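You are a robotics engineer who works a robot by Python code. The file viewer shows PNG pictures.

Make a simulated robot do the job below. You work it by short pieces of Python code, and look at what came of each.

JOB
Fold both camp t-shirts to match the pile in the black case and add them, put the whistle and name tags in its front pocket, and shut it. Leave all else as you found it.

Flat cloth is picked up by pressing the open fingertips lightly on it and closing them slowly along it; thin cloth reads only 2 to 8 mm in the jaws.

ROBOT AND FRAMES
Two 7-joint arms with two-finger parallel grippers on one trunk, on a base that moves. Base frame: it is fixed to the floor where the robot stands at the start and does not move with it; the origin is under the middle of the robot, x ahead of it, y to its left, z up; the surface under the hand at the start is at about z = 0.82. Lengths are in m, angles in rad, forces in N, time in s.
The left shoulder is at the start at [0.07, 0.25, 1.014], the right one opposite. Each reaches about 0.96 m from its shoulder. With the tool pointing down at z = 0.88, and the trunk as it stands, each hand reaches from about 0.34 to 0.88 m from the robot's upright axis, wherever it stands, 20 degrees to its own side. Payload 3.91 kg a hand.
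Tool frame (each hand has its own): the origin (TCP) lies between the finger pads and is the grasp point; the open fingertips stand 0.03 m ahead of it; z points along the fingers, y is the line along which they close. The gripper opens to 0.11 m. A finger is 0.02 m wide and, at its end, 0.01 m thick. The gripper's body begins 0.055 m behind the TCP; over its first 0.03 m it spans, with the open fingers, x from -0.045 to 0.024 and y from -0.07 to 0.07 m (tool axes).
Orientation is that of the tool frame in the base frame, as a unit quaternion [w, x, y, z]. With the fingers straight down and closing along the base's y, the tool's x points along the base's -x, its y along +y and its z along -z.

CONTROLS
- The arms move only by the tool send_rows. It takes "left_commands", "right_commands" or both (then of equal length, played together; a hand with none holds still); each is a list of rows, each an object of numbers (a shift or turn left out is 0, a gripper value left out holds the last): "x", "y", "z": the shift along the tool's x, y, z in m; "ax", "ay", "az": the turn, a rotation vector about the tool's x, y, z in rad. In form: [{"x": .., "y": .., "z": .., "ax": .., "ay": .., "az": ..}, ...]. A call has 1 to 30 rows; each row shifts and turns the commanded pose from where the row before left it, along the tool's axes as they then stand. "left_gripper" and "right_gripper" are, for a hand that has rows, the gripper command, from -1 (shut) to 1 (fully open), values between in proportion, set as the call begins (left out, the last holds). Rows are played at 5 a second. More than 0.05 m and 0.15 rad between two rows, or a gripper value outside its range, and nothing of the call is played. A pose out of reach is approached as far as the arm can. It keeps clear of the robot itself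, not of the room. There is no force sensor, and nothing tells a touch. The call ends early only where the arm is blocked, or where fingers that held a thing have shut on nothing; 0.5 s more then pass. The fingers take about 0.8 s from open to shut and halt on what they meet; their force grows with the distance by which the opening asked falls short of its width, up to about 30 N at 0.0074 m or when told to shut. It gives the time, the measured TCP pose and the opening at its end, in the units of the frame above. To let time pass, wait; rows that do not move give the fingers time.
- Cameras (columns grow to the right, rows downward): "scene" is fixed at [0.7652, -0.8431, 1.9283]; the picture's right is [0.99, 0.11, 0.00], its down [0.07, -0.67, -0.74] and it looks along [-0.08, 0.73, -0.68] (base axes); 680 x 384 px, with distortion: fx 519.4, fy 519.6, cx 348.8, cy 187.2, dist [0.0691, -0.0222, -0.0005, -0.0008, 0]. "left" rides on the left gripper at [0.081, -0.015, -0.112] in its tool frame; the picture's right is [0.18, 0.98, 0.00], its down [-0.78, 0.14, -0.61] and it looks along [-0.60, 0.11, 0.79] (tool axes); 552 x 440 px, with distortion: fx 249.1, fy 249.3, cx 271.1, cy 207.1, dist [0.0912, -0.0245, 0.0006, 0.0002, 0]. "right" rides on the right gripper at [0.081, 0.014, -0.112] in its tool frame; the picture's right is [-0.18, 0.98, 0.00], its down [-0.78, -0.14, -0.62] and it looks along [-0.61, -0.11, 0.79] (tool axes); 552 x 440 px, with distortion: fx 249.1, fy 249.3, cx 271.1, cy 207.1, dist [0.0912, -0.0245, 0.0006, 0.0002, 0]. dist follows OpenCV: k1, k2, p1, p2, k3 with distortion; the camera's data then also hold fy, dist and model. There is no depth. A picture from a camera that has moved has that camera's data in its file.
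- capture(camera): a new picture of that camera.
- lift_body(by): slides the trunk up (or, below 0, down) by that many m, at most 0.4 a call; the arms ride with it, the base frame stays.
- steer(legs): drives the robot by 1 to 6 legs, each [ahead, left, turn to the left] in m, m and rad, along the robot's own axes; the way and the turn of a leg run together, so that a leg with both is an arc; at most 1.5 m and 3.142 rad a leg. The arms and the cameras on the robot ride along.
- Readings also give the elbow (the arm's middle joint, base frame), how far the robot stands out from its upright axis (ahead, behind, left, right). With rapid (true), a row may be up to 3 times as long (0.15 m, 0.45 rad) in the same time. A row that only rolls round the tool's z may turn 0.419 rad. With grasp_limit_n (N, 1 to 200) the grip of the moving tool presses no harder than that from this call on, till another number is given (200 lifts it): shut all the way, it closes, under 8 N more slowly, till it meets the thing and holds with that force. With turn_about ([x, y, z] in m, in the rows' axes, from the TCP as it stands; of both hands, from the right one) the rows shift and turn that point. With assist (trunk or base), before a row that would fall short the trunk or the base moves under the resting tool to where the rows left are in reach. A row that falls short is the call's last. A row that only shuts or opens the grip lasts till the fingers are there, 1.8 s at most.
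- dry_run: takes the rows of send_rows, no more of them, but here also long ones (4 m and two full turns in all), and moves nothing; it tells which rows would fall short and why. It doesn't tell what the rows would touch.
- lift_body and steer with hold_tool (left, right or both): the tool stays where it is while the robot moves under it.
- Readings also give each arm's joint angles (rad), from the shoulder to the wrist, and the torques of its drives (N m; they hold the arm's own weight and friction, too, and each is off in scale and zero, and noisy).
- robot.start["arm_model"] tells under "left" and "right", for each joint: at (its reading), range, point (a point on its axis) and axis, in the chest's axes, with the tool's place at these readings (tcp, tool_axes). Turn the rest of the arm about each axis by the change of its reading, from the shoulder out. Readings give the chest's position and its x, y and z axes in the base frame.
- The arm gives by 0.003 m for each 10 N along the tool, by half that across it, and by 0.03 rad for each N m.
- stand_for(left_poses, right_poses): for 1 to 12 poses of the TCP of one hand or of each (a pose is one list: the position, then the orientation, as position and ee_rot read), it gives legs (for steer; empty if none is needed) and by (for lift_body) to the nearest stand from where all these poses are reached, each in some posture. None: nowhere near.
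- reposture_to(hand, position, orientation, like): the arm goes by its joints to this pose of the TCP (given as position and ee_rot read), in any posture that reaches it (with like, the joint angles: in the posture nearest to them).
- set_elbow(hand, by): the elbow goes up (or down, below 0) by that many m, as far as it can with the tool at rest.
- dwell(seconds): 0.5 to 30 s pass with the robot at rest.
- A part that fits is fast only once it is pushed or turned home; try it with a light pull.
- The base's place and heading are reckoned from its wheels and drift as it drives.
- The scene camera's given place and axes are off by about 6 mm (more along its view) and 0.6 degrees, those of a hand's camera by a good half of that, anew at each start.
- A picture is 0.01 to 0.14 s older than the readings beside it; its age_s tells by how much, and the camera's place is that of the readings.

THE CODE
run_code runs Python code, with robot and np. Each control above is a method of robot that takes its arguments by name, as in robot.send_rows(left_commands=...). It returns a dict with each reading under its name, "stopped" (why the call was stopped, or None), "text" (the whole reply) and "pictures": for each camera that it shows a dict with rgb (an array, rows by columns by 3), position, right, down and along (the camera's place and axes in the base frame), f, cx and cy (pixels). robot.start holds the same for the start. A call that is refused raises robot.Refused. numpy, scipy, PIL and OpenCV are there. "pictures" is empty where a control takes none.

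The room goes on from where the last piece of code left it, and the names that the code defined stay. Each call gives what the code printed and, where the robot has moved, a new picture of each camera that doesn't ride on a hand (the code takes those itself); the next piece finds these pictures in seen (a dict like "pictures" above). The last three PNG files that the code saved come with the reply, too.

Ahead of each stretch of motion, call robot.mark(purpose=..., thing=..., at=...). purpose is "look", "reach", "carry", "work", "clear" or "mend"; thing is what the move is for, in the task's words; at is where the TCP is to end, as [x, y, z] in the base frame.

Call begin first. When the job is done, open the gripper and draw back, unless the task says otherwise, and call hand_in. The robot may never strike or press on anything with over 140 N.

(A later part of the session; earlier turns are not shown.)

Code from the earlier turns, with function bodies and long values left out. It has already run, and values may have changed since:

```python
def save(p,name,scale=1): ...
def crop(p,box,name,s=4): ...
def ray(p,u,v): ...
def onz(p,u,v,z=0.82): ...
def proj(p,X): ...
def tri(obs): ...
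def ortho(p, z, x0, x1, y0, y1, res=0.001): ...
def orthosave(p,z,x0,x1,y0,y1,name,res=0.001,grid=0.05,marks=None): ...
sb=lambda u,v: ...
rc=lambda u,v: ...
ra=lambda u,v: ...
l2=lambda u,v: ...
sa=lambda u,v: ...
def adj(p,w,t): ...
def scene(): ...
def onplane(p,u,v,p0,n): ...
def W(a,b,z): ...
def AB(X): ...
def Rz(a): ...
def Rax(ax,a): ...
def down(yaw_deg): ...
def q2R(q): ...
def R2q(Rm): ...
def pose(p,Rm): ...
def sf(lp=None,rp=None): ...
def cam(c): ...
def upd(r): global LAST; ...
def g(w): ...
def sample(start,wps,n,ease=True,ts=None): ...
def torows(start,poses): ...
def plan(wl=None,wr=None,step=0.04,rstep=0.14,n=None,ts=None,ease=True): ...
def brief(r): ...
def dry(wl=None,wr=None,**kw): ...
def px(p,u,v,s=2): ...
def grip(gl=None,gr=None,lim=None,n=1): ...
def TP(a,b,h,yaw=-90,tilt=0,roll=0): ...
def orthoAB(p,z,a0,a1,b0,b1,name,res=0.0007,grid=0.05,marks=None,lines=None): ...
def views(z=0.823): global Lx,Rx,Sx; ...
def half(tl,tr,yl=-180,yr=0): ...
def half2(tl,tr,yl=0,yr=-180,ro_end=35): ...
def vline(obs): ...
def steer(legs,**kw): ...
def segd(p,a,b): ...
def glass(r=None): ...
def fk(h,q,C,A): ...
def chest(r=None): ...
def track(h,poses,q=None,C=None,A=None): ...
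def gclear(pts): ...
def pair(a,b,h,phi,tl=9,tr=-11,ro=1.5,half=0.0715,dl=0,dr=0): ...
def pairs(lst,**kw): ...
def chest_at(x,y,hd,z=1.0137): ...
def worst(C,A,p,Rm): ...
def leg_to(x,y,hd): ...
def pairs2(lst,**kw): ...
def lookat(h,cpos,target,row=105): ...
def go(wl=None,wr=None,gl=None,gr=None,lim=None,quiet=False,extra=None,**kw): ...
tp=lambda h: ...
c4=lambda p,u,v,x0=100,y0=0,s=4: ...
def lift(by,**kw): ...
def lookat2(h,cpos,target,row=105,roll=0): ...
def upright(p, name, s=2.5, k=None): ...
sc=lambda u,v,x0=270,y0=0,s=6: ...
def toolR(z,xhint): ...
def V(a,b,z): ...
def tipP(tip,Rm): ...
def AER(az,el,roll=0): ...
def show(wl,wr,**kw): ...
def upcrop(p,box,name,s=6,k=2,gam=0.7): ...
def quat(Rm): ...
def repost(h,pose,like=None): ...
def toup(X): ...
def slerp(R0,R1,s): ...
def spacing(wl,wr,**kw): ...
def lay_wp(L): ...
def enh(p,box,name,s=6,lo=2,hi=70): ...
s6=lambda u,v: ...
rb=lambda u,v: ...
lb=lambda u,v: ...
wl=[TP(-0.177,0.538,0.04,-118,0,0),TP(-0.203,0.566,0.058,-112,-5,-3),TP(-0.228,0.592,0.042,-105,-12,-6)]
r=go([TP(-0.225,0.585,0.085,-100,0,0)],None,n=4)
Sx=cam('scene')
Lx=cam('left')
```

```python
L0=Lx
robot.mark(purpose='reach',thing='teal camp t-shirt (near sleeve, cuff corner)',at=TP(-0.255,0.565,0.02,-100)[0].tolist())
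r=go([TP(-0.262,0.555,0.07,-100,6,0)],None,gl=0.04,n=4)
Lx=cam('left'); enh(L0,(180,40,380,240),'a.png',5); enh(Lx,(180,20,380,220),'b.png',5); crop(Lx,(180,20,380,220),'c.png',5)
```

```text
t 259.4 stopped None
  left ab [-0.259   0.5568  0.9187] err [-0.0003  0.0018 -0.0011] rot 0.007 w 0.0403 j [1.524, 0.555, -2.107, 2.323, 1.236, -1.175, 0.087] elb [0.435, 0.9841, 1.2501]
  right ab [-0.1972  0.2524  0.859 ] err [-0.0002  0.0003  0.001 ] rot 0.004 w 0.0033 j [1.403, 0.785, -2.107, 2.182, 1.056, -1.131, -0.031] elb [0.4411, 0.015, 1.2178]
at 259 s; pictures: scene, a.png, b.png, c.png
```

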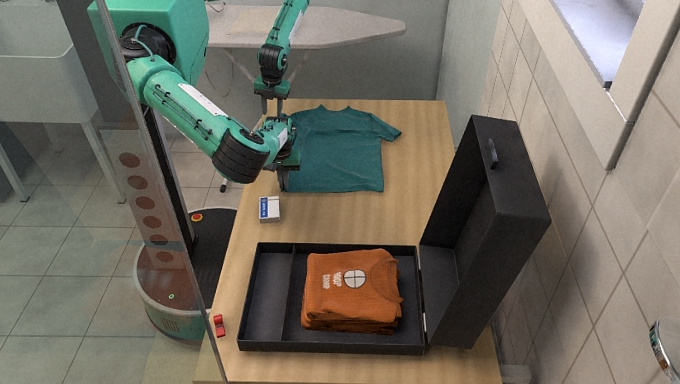

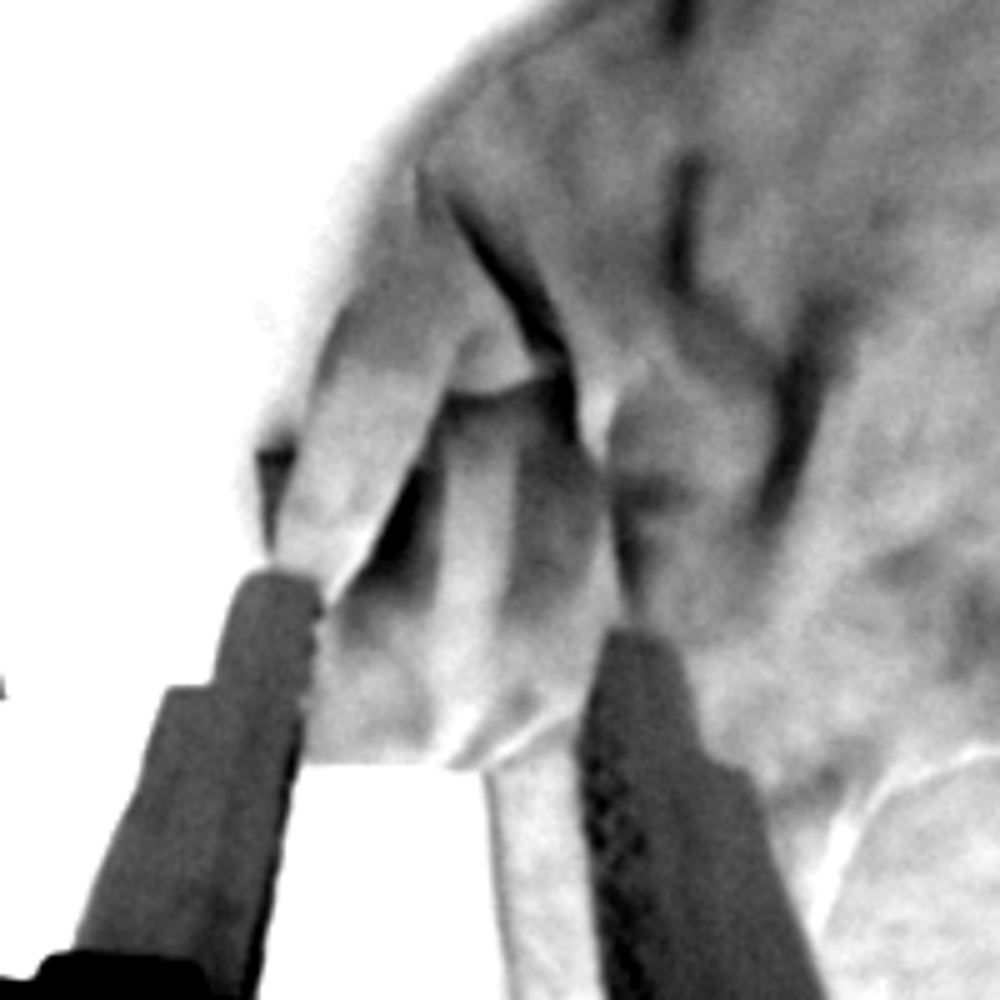

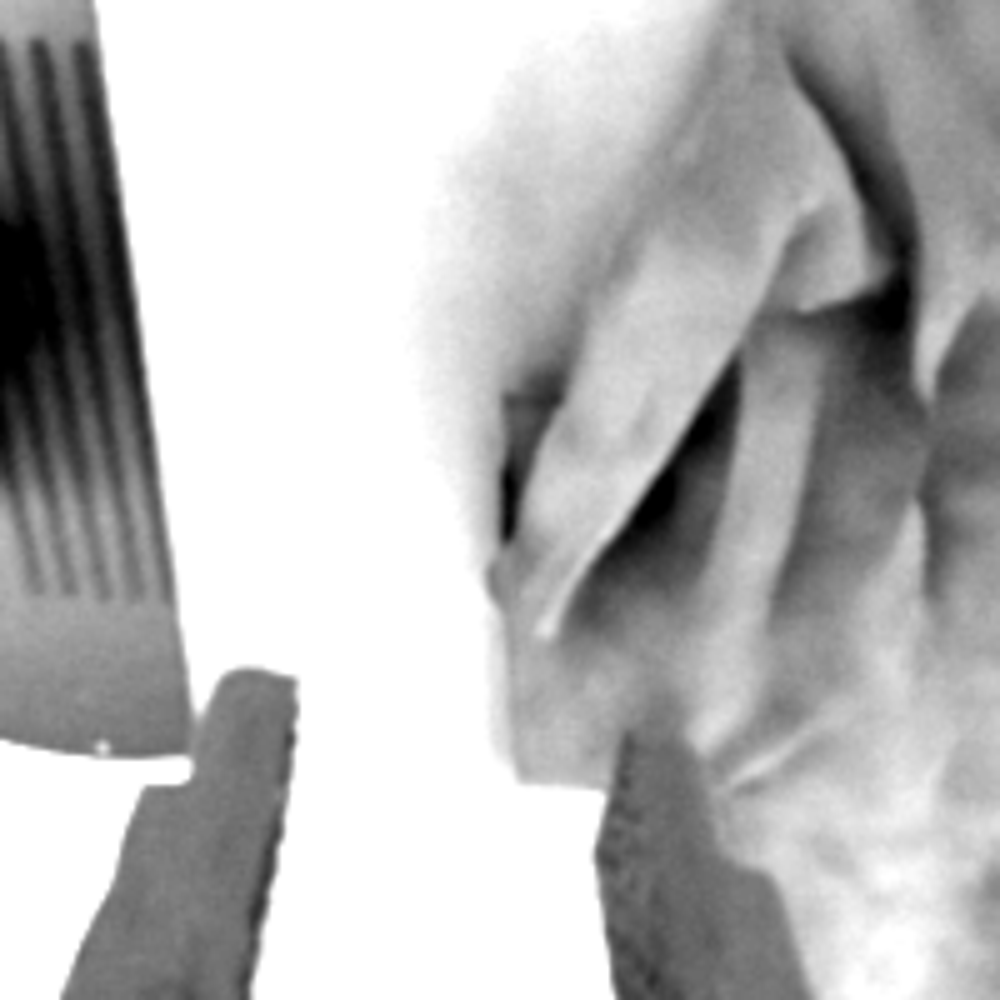

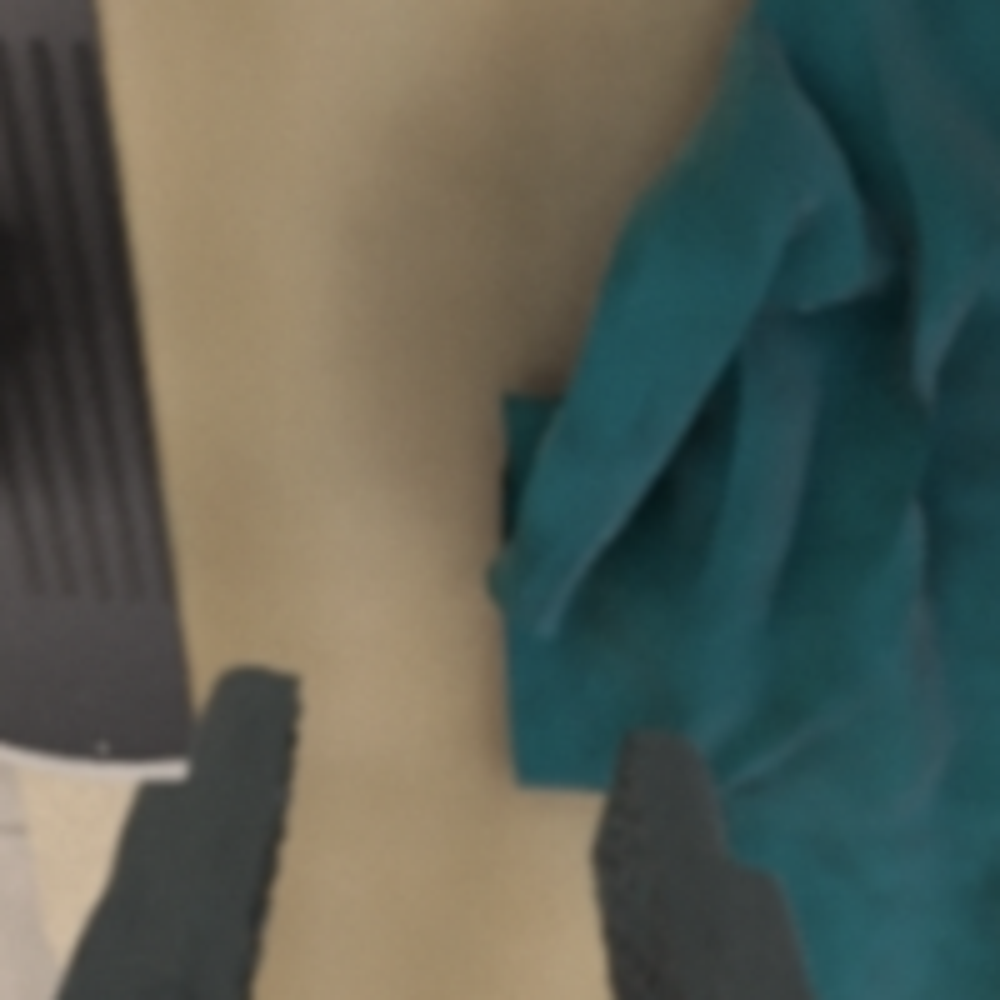

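```python
v1=lambda u,v:(L0,180+(u+.5)/5-.5,40+(v+.5)/5-.5); v2=lambda u,v:(Lx,180+(u+.5)/5-.5,20+(v+.5)/5-.5)
for nm,a_,b_ in (('kink',(460,345),(790,235)),('flapcorner',(532,375),(870,283)),('low corner',(257,453),(503,397)),('armpit',(460,768),(725,795)),('ridge',(598,455),(928,400)),('bandL',(318,385),(622,240))):
    X,res=tri([v1(*a_),v2(*b_)]); print(nm,AB(X),res)
# edge of the band: match along epipolar lines
edge1=np.array([(450,375),(430,430),(400,495),(370,555),(335,598)],float); edge2=np.array([(780,250),(745,335),(700,410),(650,485),(600,548),(570,595),(550,635)],float)
d2=np.array([np.interp(np.linspace(0,6,120),range(7),edge2[:,i]) for i in (0,1)]).T
for e in edge1:
    c=[tri([v1(*e),v2(*q)]) for q in d2]; k=np.argmin([x[1][0] for x in c]); print(e,d2[k].round(),AB(c[k][0]),c[k][1])
for z in (0.835,0.845,0.855): print(z,AB(onz(*v2(545,635),z)),AB(onz(*v2(490,575),z)))
print(AB(onz(*v2(518,783),0.823)),AB(onz(*v2(503,397),0.823)))
```

```text
kink [-0.2249  0.6108  0.8469] [0.0, 0.0]
flapcorner [-0.2133  0.6049  0.8426] [0.0001, 0.0001]
low corner [-0.2615  0.5852  0.8238] [0.0002, 0.0002]
armpit [-0.2238  0.5384  0.858 ] [0.0015, 0.0015]
ridge [-0.201   0.5892  0.8353] [0.0002, 0.0002]
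bandL [-0.2451  0.6135  0.8715] [0.001, 0.001]
[450. 375.] [768. 280.] [-0.2264  0.6054  0.8438] [0.0, 0.0]
[430. 430.] [738. 347.] [-0.2296  0.5988  0.8493] [0.0, 0.0]
[400. 495.] [679. 442.] [-0.235   0.5843  0.8401] [0.0, 0.0]
[370. 555.] [599. 550.] [-0.2445  0.5489  0.7889] [0.0, 0.0]
[335. 598.] [587. 569.] [-0.2469  0.5667  0.8436] [0.0, 0.0]
0.835 [-0.253   0.5518  0.835 ] [-0.2623  0.5616  0.835 ]
0.845 [-0.2527  0.5563  0.845 ] [-0.2616  0.5656  0.845 ]
0.855 [-0.2525  0.5608  0.855 ] [-0.2609  0.5696  0.855 ]
[-0.257   0.5161  0.823 ] [-0.2618  0.5851  0.823 ]
at 259 s; pictures: none, as the robot has not moved
```

```python
r=go([TP(-0.253,0.566,0.045,-110,3,0),TP(-0.251,0.569,0.0155,-113,2,0)],None,gl=0.032,n=5,quiet=True)
grip(0,None,lim=25)
robot.mark(purpose='work',thing='teal camp t-shirt (open the near sleeve)',at=TP(-0.278,0.61,0.065,-95)[0].tolist())
r=go([TP(-0.257,0.58,0.045,-108,2,0),TP(-0.278,0.61,0.066,-95,0,0)],None,n=6)
Sx=cam('scene'); Lx=cam('left'); crop(Sx,(240,70,460,220),'c.png',6); save(Lx,'a.png',2)
```

```text
t 262.9 stopped None
  left ab [-0.25    0.5708  0.8645] err [-0.0002  0.0018 -0.001 ] rot 0.006 w 0.0026 j [1.468, 0.543, -2.218, 2.258, 1.047, -1.11, -0.099] elb [0.435, 0.9798, 1.2278]
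  right ab [-0.1972  0.2525  0.859 ] err [-0.0002  0.0004  0.001 ] rot 0.004 w 0.0033 j [1.405, 0.787, -2.105, 2.183, 1.058, -1.133, -0.031] elb [0.4409, 0.0152, 1.2169]
t 264.5 stopped None
  left ab [-0.2774  0.6125  0.9149] err [ 0.0004  0.0025 -0.0011] rot 0.005 w 0.0026 j [1.506, 0.721, -2.185, 2.457, 0.998, -1.215, 0.209] elb [0.3931, 1.037, 1.245]
  right ab [-0.1973  0.2529  0.8594] err [-0.0003  0.0008  0.0014] rot 0.005 w 0.0033 j [1.403, 0.787, -2.105, 2.183, 1.058, -1.131, -0.031] elb [0.4409, 0.0152, 1.2169]
at 264 s; pictures: scene, c.png, a.png
```

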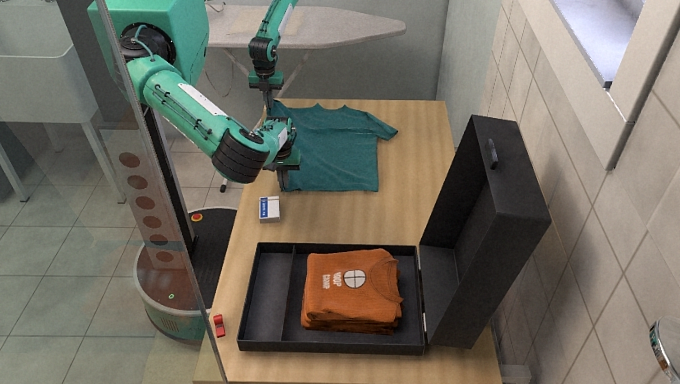

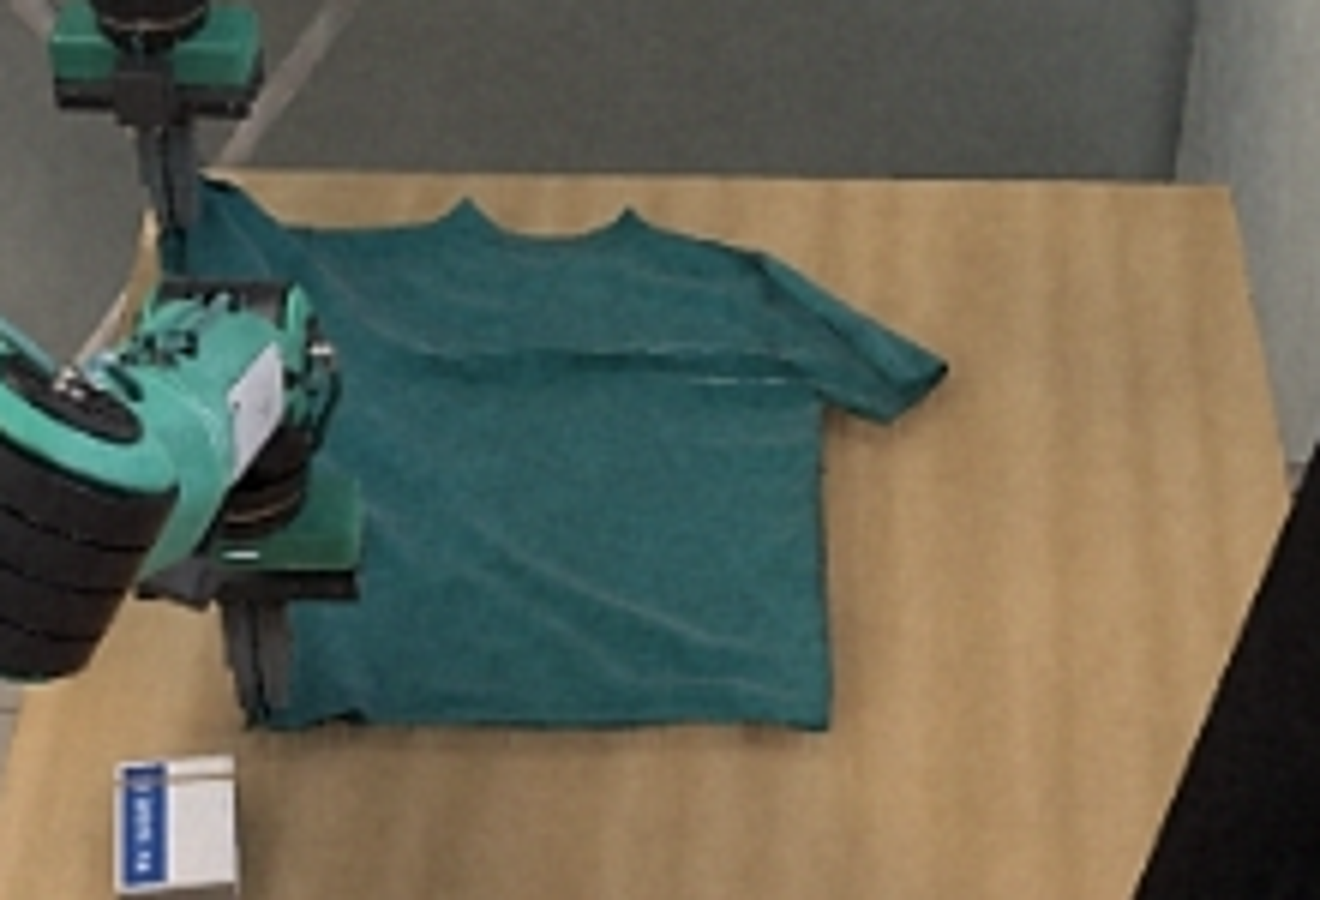

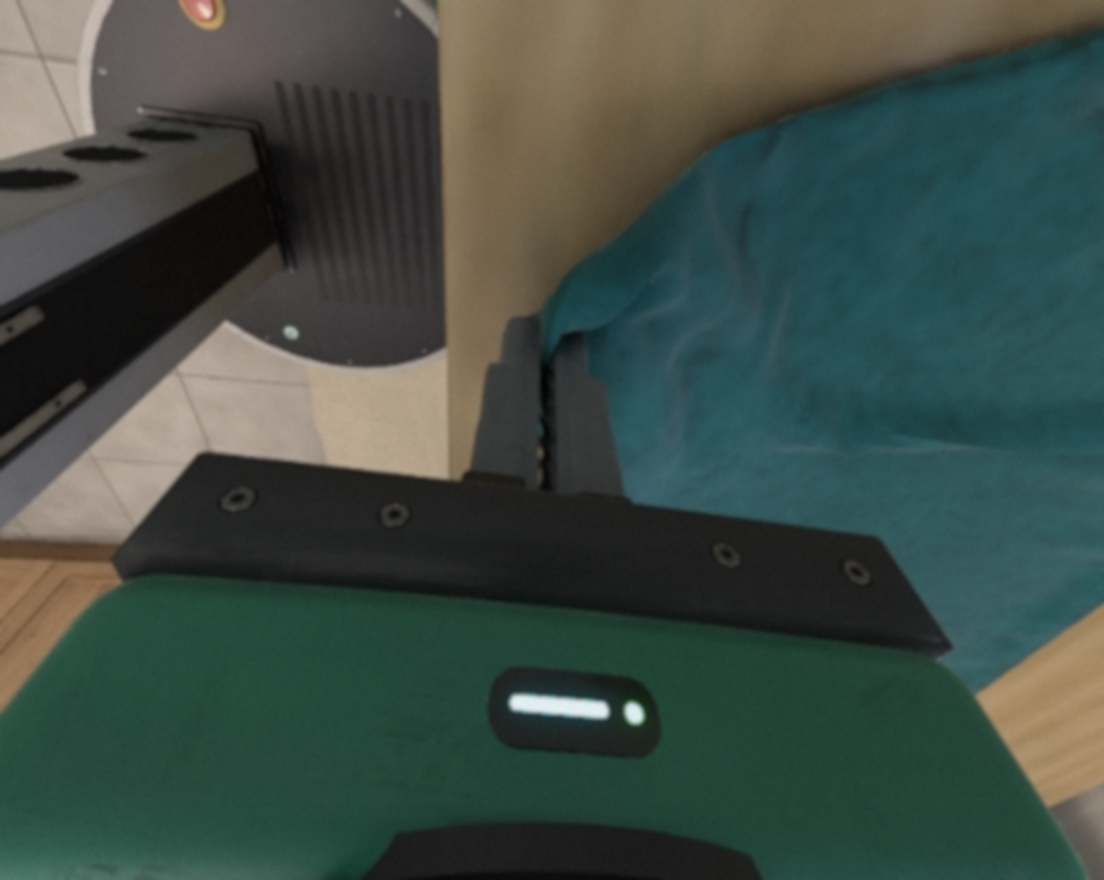

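```python
for nm,u,v,z in (('tipN',467,198,0.832),('tipF',629,206,0.832),('armpitF',825,402,0.824),('sideF',822,520,0.824),('hemF',829,728,0.824),('hemMid',560,727,0.824)):
    print(nm,AB(onz(*s6(u,v),z)))
orthoAB(Sx,0.824,-0.33,0.33,0.18,0.80,'c.png')
```

```text
tipN [-0.1274  0.7173  0.832 ]
tipF [-0.0248  0.7118  0.832 ]
armpitF [0.0962 0.522  0.824 ]
sideF [0.0929 0.4122 0.824 ]
hemF [0.0941 0.2407 0.824 ]
hemMid [-0.046   0.2372  0.824 ]
at 264 s; pictures: c.png
```

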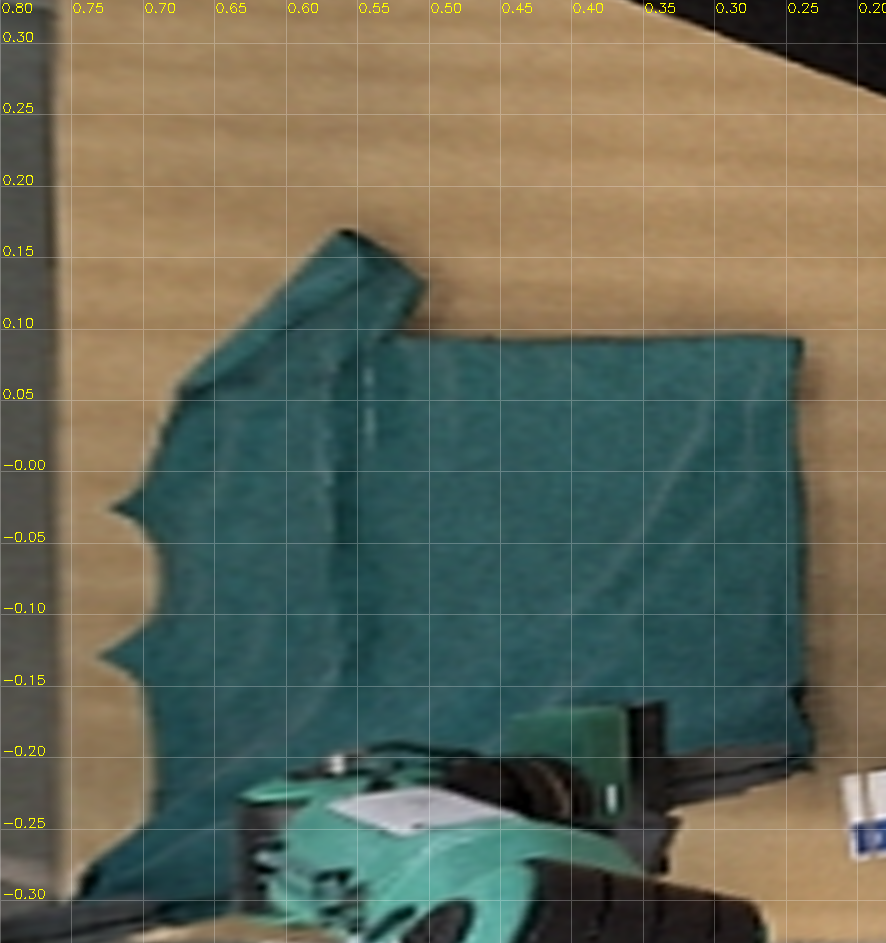

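```python
wl=[TP(-0.236,0.612,0.105,-93,4,0),TP(-0.172,0.614,0.122,-90,12,0),TP(-0.097,0.615,0.096,-88,22,0),TP(-0.047,0.615,0.028,-86,32,0)]
wr=[TP(-0.196,0.25,0.027,90,2,0),TP(-0.172,0.249,0.043,90,9,0),TP(-0.147,0.248,0.037,90,17,0),TP(-0.134,0.247,0.02,90,24,0)]
dry(wl,wr)
robot.mark(purpose='work',thing='teal camp t-shirt (fold the near side in)',at=wl[-1][0].tolist())
r=go(wl,wr,n=15)
Sx=cam('scene'); Lx=cam('left'); Rx=cam('right'); crop(Sx,(240,70,460,220),'c.png',6); save(Lx,'a.png',2); save(Rx,'b.png',2)
```

```text
10 rows: every row is in reach
t 268.1 stopped None
  left ab [-0.0313  0.6171  0.8728] err [-0.0003  0.002  -0.0006] rot 0.005 w 0.0026 j [1.433, 0.478, -2.002, 1.347, 1.99, -1.435, -0.731] elb [0.448, 0.9561, 1.2172]
  right ab [-0.1221  0.2484  0.8682] err [-0.0004  0.0014  0.0008] rot 0.005 w 0.0033 j [1.428, 0.675, -2.002, 1.759, 1.735, -1.281, -0.564] elb [0.469, 0.052, 1.2208]
at 268 s; pictures: scene, c.png, a.png, b.png
```

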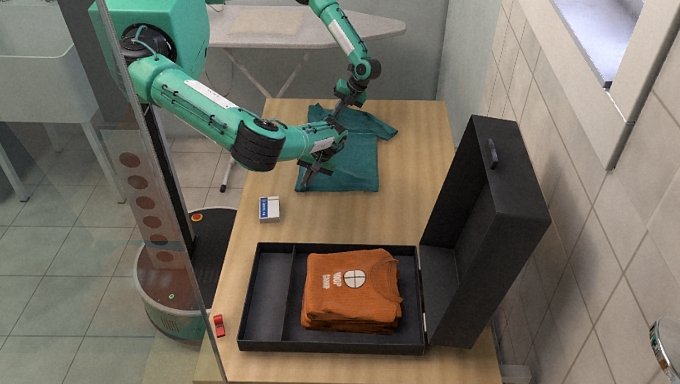

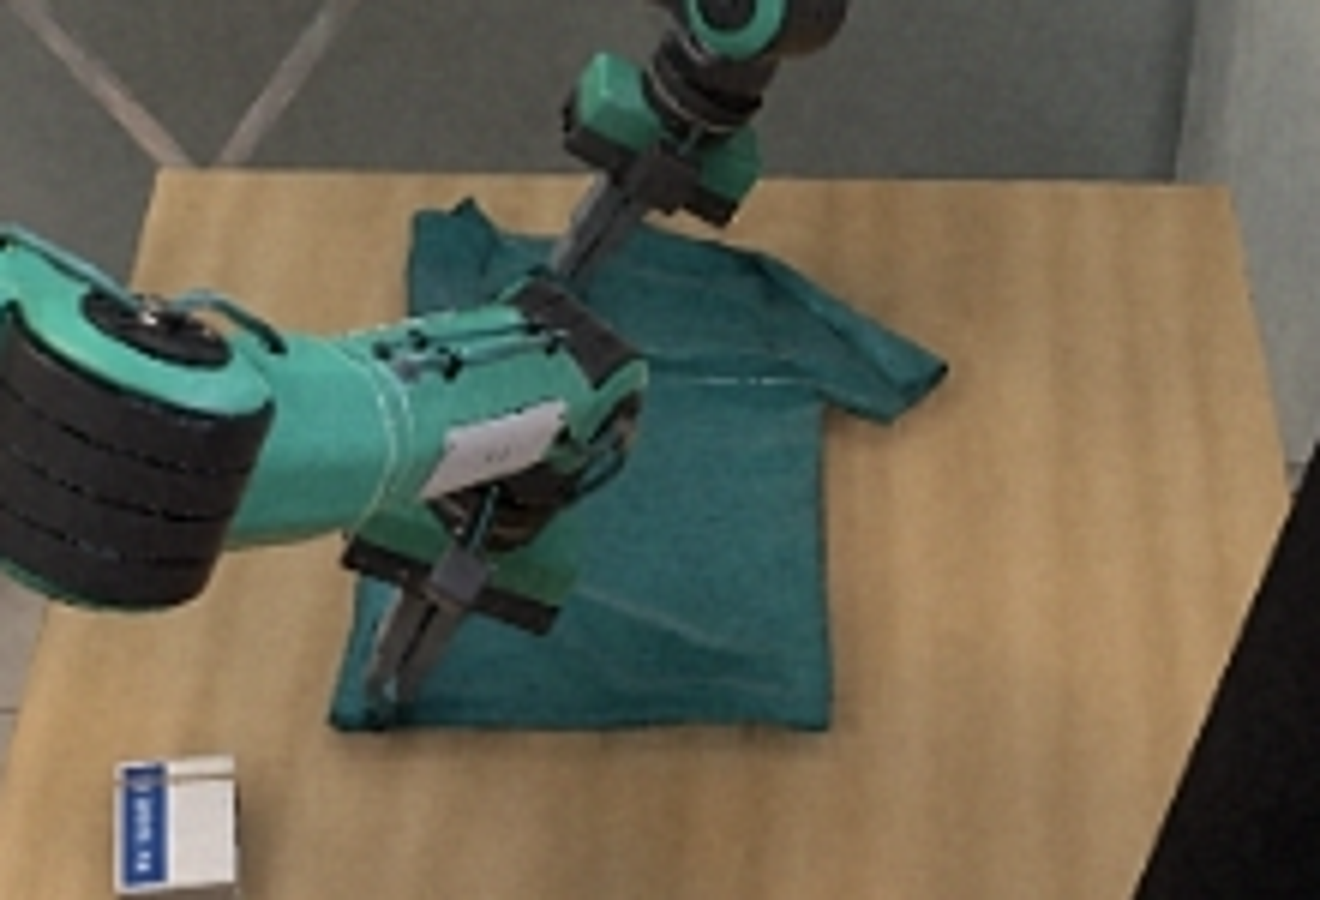

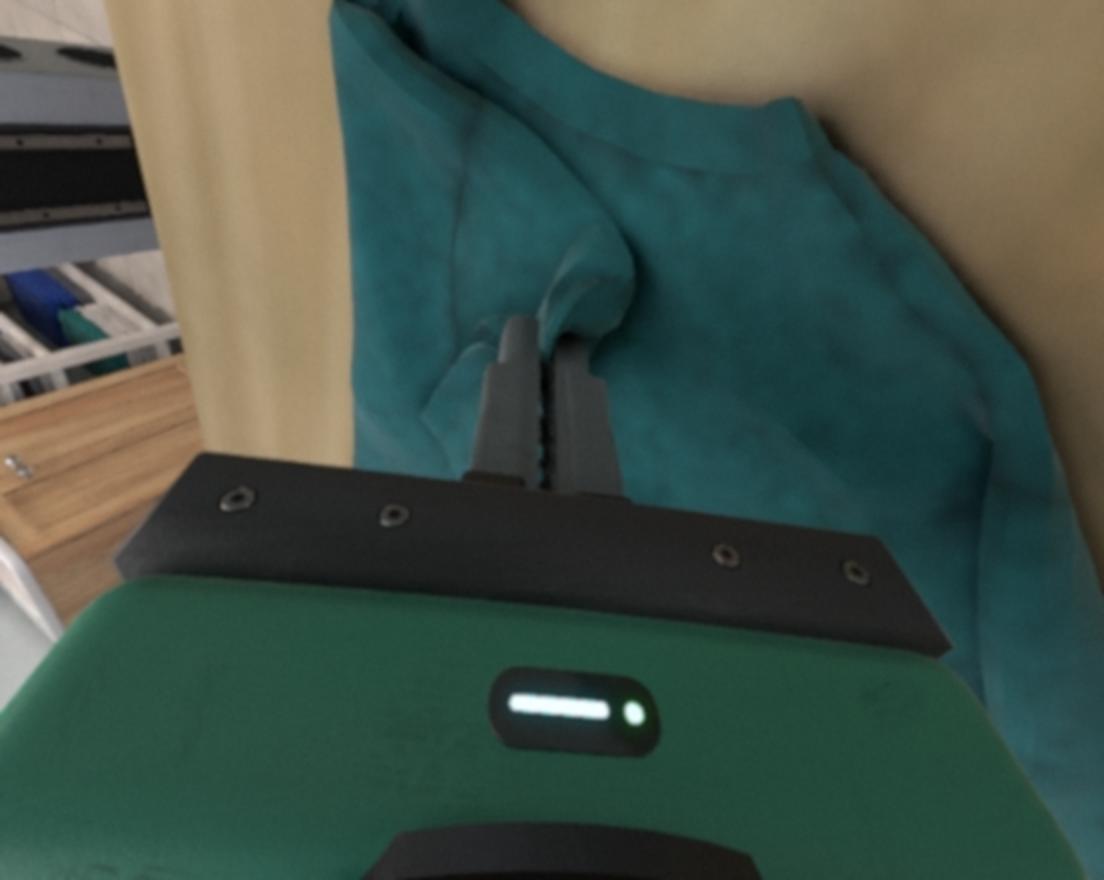

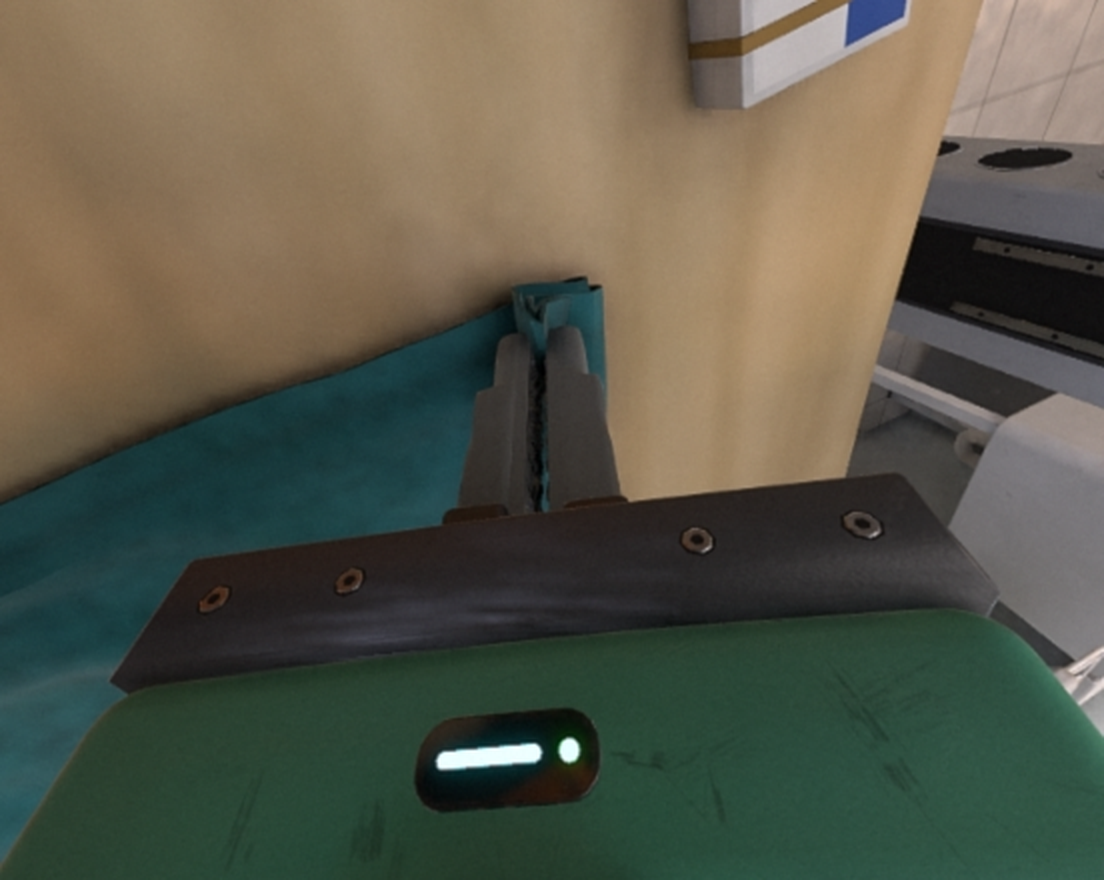

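```python
for nm,o in (('hem S',s6(331,720)),('mid S',s6(357,590)),('sh S',s6(408,280)),('top S',s6(413,215)),('hem R',px(Rx,602,290)),('R2',px(Rx,606,380)),('L top',px(Lx,331,20)),('L mid',px(Lx,350,250)),('L low',px(Lx,355,450)),('L tipF',px(Lx,797,100)),('tags',px(Rx,697,107))):
    print(nm,AB(onz(*o,0.828)),AB(onz(*o,0.834)))
```

```text
hem S [-0.1648  0.2346  0.828 ] [-0.1637  0.2281  0.834 ]
mid S [-0.1612  0.3389  0.828 ] [-0.1602  0.3319  0.834 ]
sh S [-0.1578  0.6322  0.828 ] [-0.1568  0.6235  0.834 ]
top S [-0.1605  0.703   0.828 ] [-0.1595  0.694   0.834 ]
hem R [-0.1644  0.2439  0.828 ] [-0.1614  0.2407  0.834 ]
R2 [-0.1618  0.2813  0.828 ] [-0.1589  0.2767  0.834 ]
L top [-0.1629  0.6759  0.828 ] [-0.156   0.6768  0.834 ]
L mid [-0.1547  0.6007  0.828 ] [-0.1481  0.6046  0.834 ]
L low [-0.1487  0.4858  0.828 ] [-0.1424  0.4943  0.834 ]
L tipF [-0.0115  0.6957  0.828 ] [-0.0106  0.6958  0.834 ]
tags [-0.2025  0.1983  0.828 ] [-0.198  0.197  0.834]
at 268 s; pictures: none, as the robot has not moved
```

```python
grip(0.028,0.028)
wl=[TP(-0.02,0.615,0.045,-86,30,0),TP(0.05,0.60,0.085,-78,14,0),TP(0.135,0.555,0.065,-55,-4,0)]
wr=[TP(-0.108,0.247,0.034,90,22,0),TP(-0.02,0.25,0.07,90,10,0),TP(0.075,0.258,0.05,90,-4,0)]
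dry(wl,wr)
robot.mark(purpose='reach',thing='teal camp t-shirt (far sleeve and hem corner)',at=TP(0.145,0.55,0.01,-55,-4)[0].tolist())
r=go(wl,wr,gl=0.034,gr=0.036,n=11)
L0=Lx
Sx=cam('scene'); Lx=cam('left'); Rx=cam('right'); crop(Sx,(240,70,460,220),'c.png',6); enh(Lx,(120,0,440,250),'a.png',4); orthoAB(Rx,0.824,-0.22,0.15,0.18,0.45,'b.png',0.0004)
```

```text
t 268.6 stopped None
  left ab [-0.0306  0.6171  0.8727] err [ 0.0004  0.0021 -0.0007] rot 0.005 w 0.0277 j [1.433, 0.476, -2.0, 1.344, 1.99, -1.438, -0.733] elb [0.448, 0.9561, 1.2172]
  right ab [-0.1221  0.2471  0.868 ] err [-0.0003  0.0001  0.0006] rot 0.004 w 0.0284 j [1.428, 0.677, -2.002, 1.759, 1.737, -1.283, -0.567] elb [0.4681, 0.051, 1.2208]
8 rows: every row is in reach
t 271.4 stopped None
  left ab [0.1337 0.557  0.9154] err [0.0006 0.0021 0.0005] rot 0.004 w 0.0337 j [1.555, 0.305, -2.04, 1.18, 1.688, -1.079, -0.087] elb [0.4799, 0.894, 1.263]
  right ab [0.0725 0.2585 0.901 ] err [-0.0004  0.0005  0.0011] rot 0.004 w 0.0363 j [1.494, 0.545, -1.943, 1.456, 1.482, -1.112, -0.621] elb [0.497, 0.0981, 1.244]
at 271 s; pictures: scene, c.png, a.png, b.png
```

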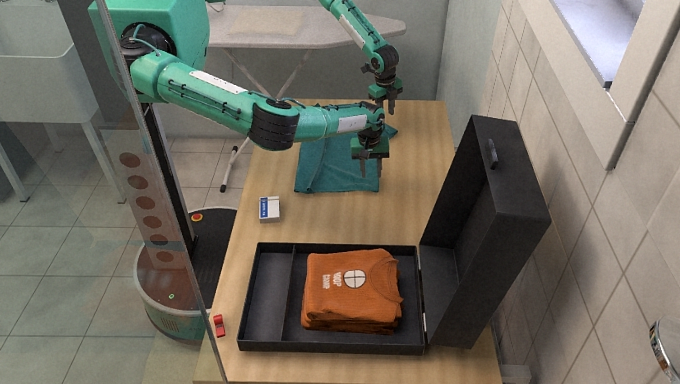

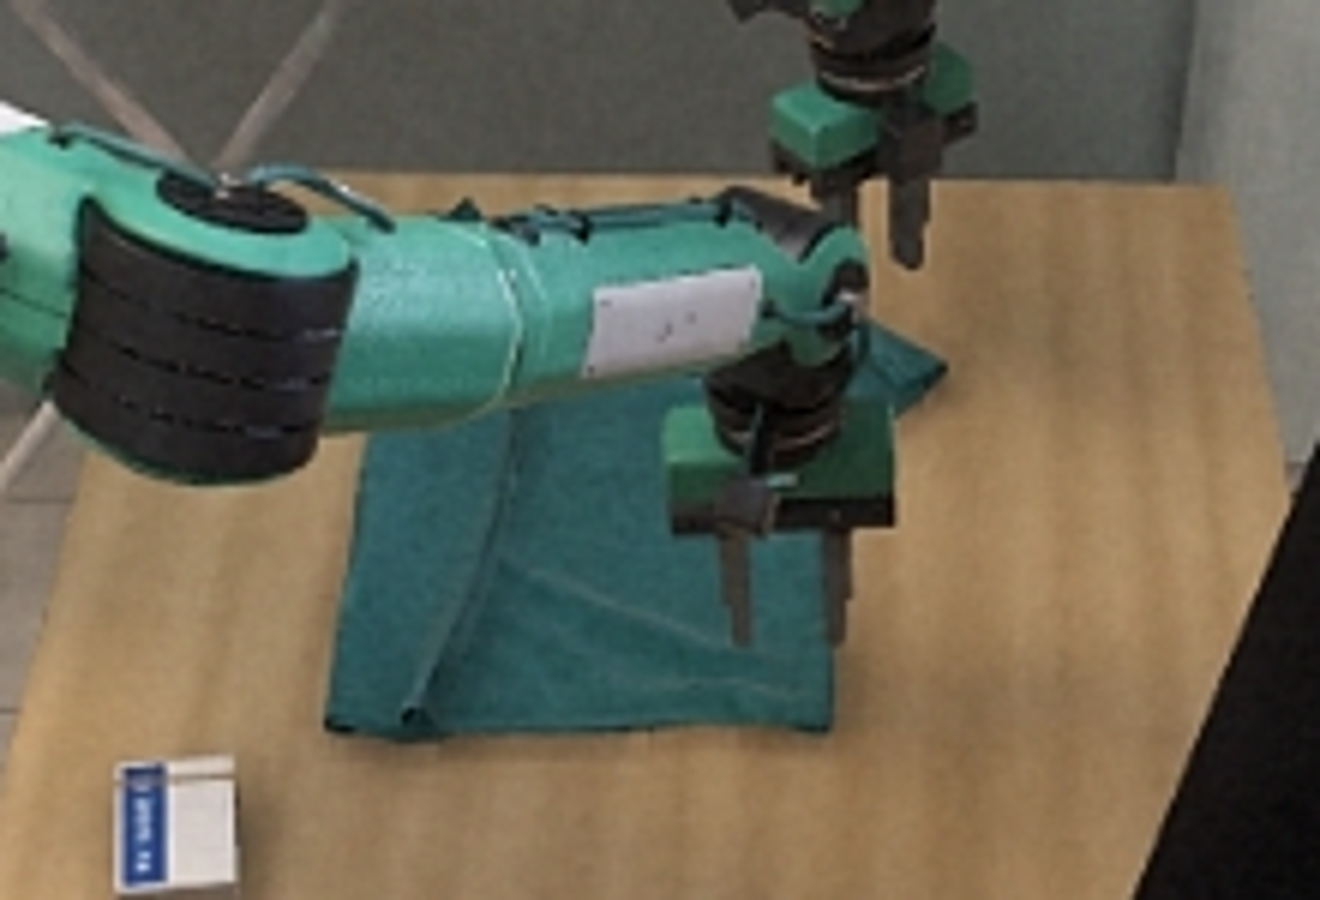

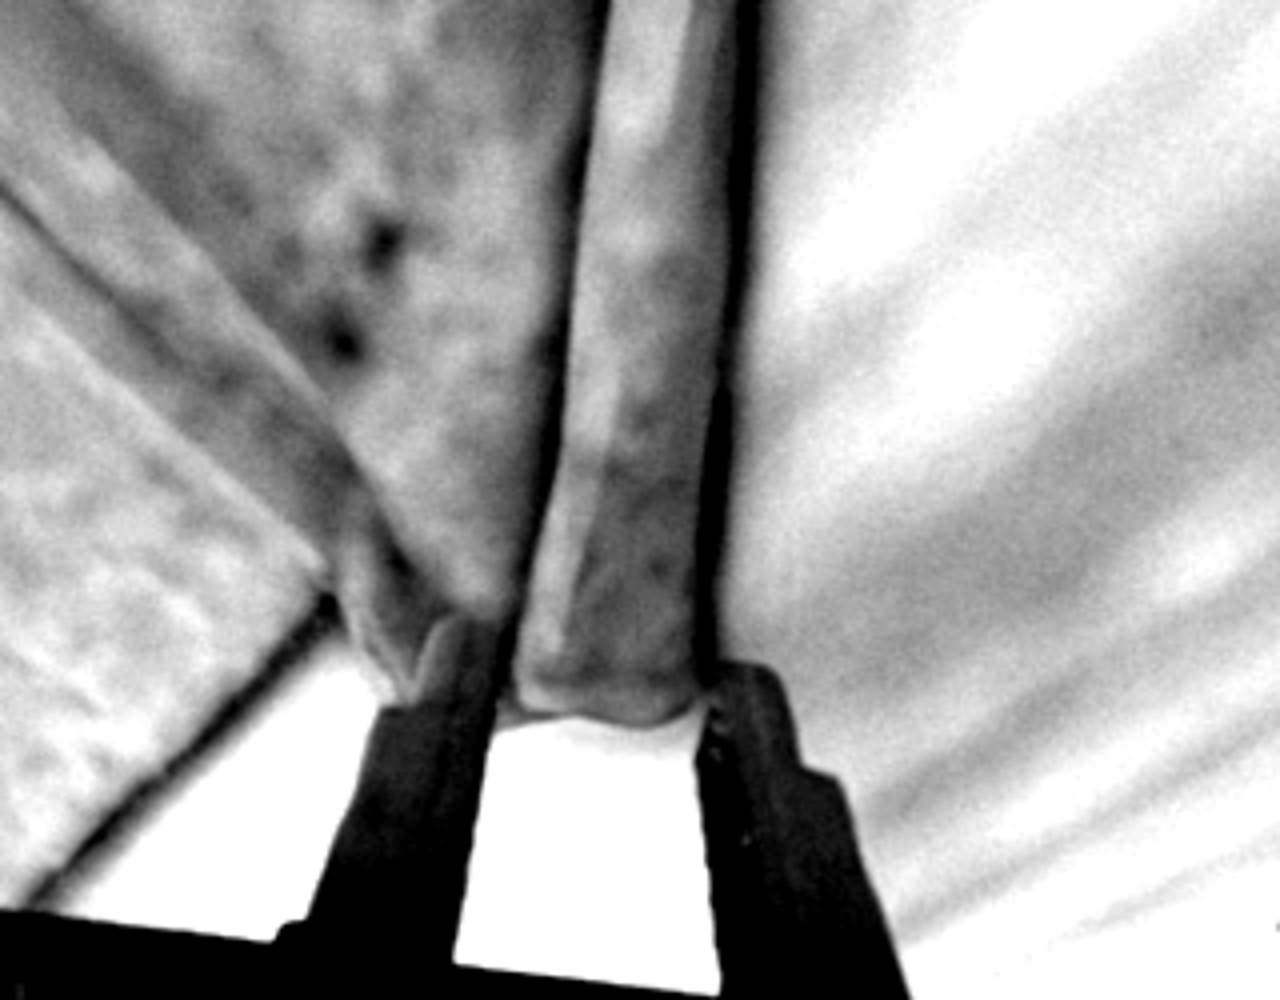

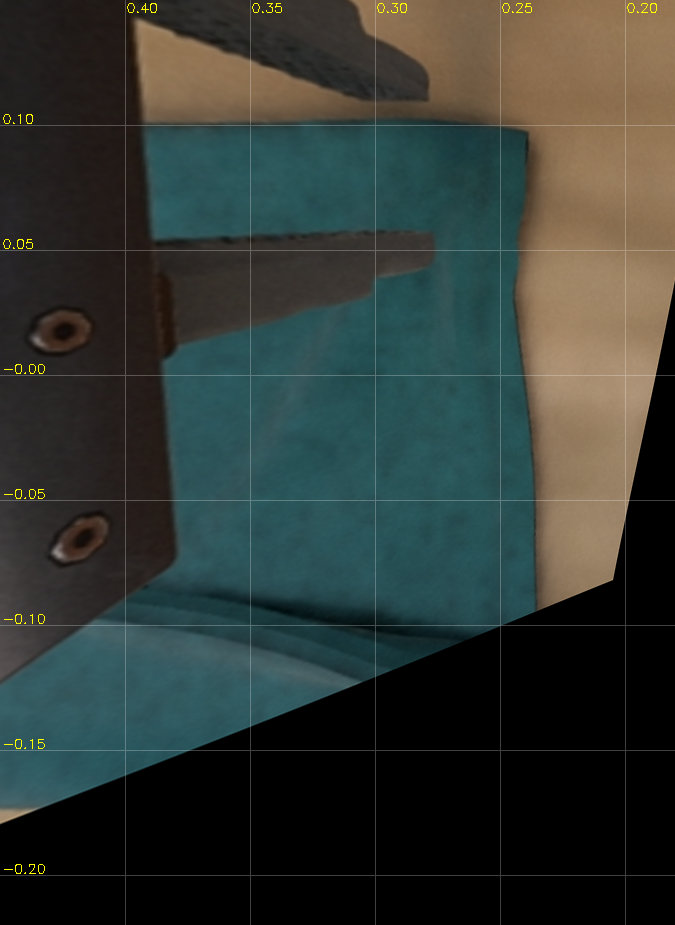

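```python
l4=lambda u,v:(Lx,120+(u+.5)/4-.5,(v+.5)/4-.5)
orthoAB(Lx,0.83,0.0,0.22,0.46,0.70,'a.png',0.00025)
for nm,a_,b_ in (('fold end',l4(700,700),s6(946,368)),('flap corner',l4(520,700),s6(908,385))):
    X,res=tri([a_,b_]); print(nm,AB(X),res)
crop(Sx,(375,115,405,145),'b.png',24)
```

```text
fold end [0.1721 0.5486 0.8336] [0.005, 0.005]
flap corner [0.1453 0.5229 0.8373] [0.0013, 0.0013]
at 271 s; pictures: a.png, b.png
```

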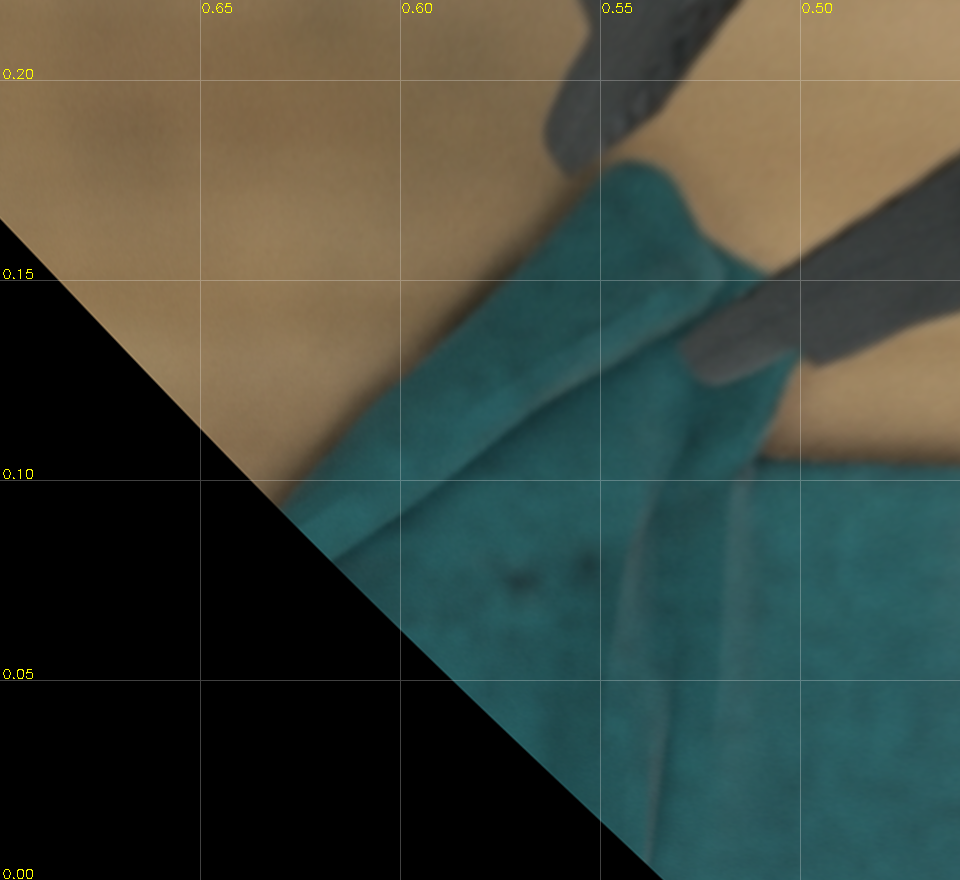

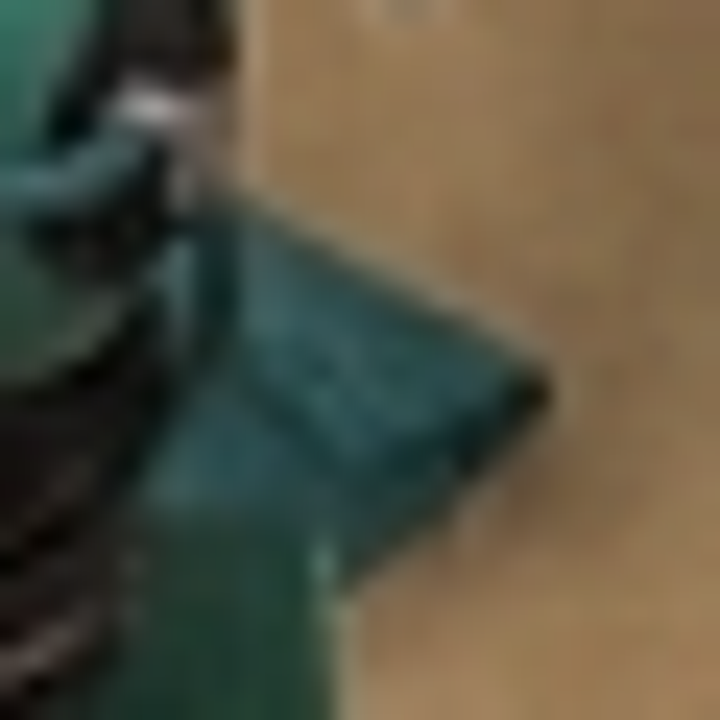

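```python
r=go([TP(0.142,0.545,0.035,-56,-2,0),TP(0.144,0.544,0.009,-56,0,0)],[TP(0.076,0.258,0.025,90,-1,0),TP(0.076,0.258,0.0005,90,0,0)],gl=0.03,n=6)
grip(0,0,lim=7)
robot.mark(purpose='work',thing='teal camp t-shirt (fold the far side in)',at=TP(-0.09,0.61,0.03,-90,-32)[0].tolist())
r=go([TP(0.147,0.555,0.035,-60,0,0),TP(0.15,0.59,0.068,-72,0,0)],[TP(0.075,0.257,0.012,90,0,0),TP(0.069,0.256,0.026,90,-2,0)],gl=0,gr=0,lim=25,n=6)
Sx=cam('scene'); Lx=cam('left'); Rx=cam('right'); crop(Sx,(240,70,460,220),'c.png',6); save(Lx,'a.png',2); save(Rx,'b.png',2)
```

```text
t 273.0 stopped None
  left ab [0.1447 0.5459 0.8586] err [ 0.0005  0.002  -0.0004] rot 0.002 w 0.0297 j [1.436, 0.206, -2.018, 0.949, 1.745, -1.105, -0.232] elb [0.4859, 0.8549, 1.2139]
  right ab [0.076  0.2583 0.8523] err [-0.      0.0003  0.0018] rot 0.004 w 0.0363 j [1.422, 0.485, -1.957, 1.323, 1.545, -1.096, -0.709] elb [0.5032, 0.12, 1.2149]
t 275.4 stopped None
  left ab [0.1444 0.5454 0.8589] err [ 0.0003  0.0015 -0.0001] rot 0.005 w 0.0033 j [1.436, 0.204, -2.018, 0.949, 1.74, -1.107, -0.23] elb [0.4861, 0.854, 1.214]
  right ab [0.076  0.2578 0.8526] err [-0.     -0.0002  0.0021] rot 0.006 w 0.004 j [1.421, 0.49, -1.953, 1.325, 1.539, -1.091, -0.709] elb [0.5021, 0.1181, 1.2139]
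t 277.0 stopped None
  left ab [0.1501 0.5923 0.9174] err [-0.      0.0023 -0.0006] rot 0.004 w 0.0026 j [1.534, 0.326, -2.002, 1.07, 1.759, -1.161, -0.529] elb [0.477, 0.901, 1.253]
  right ab [0.0675 0.2563 0.8774] err [-0.0005  0.0003  0.0014] rot 0.003 w 0.004 j [1.466, 0.531, -1.957, 1.421, 1.503, -1.103, -0.649] elb [0.4981, 0.1029, 1.2309]
at 277 s; pictures: scene, c.png, a.png, b.png
```

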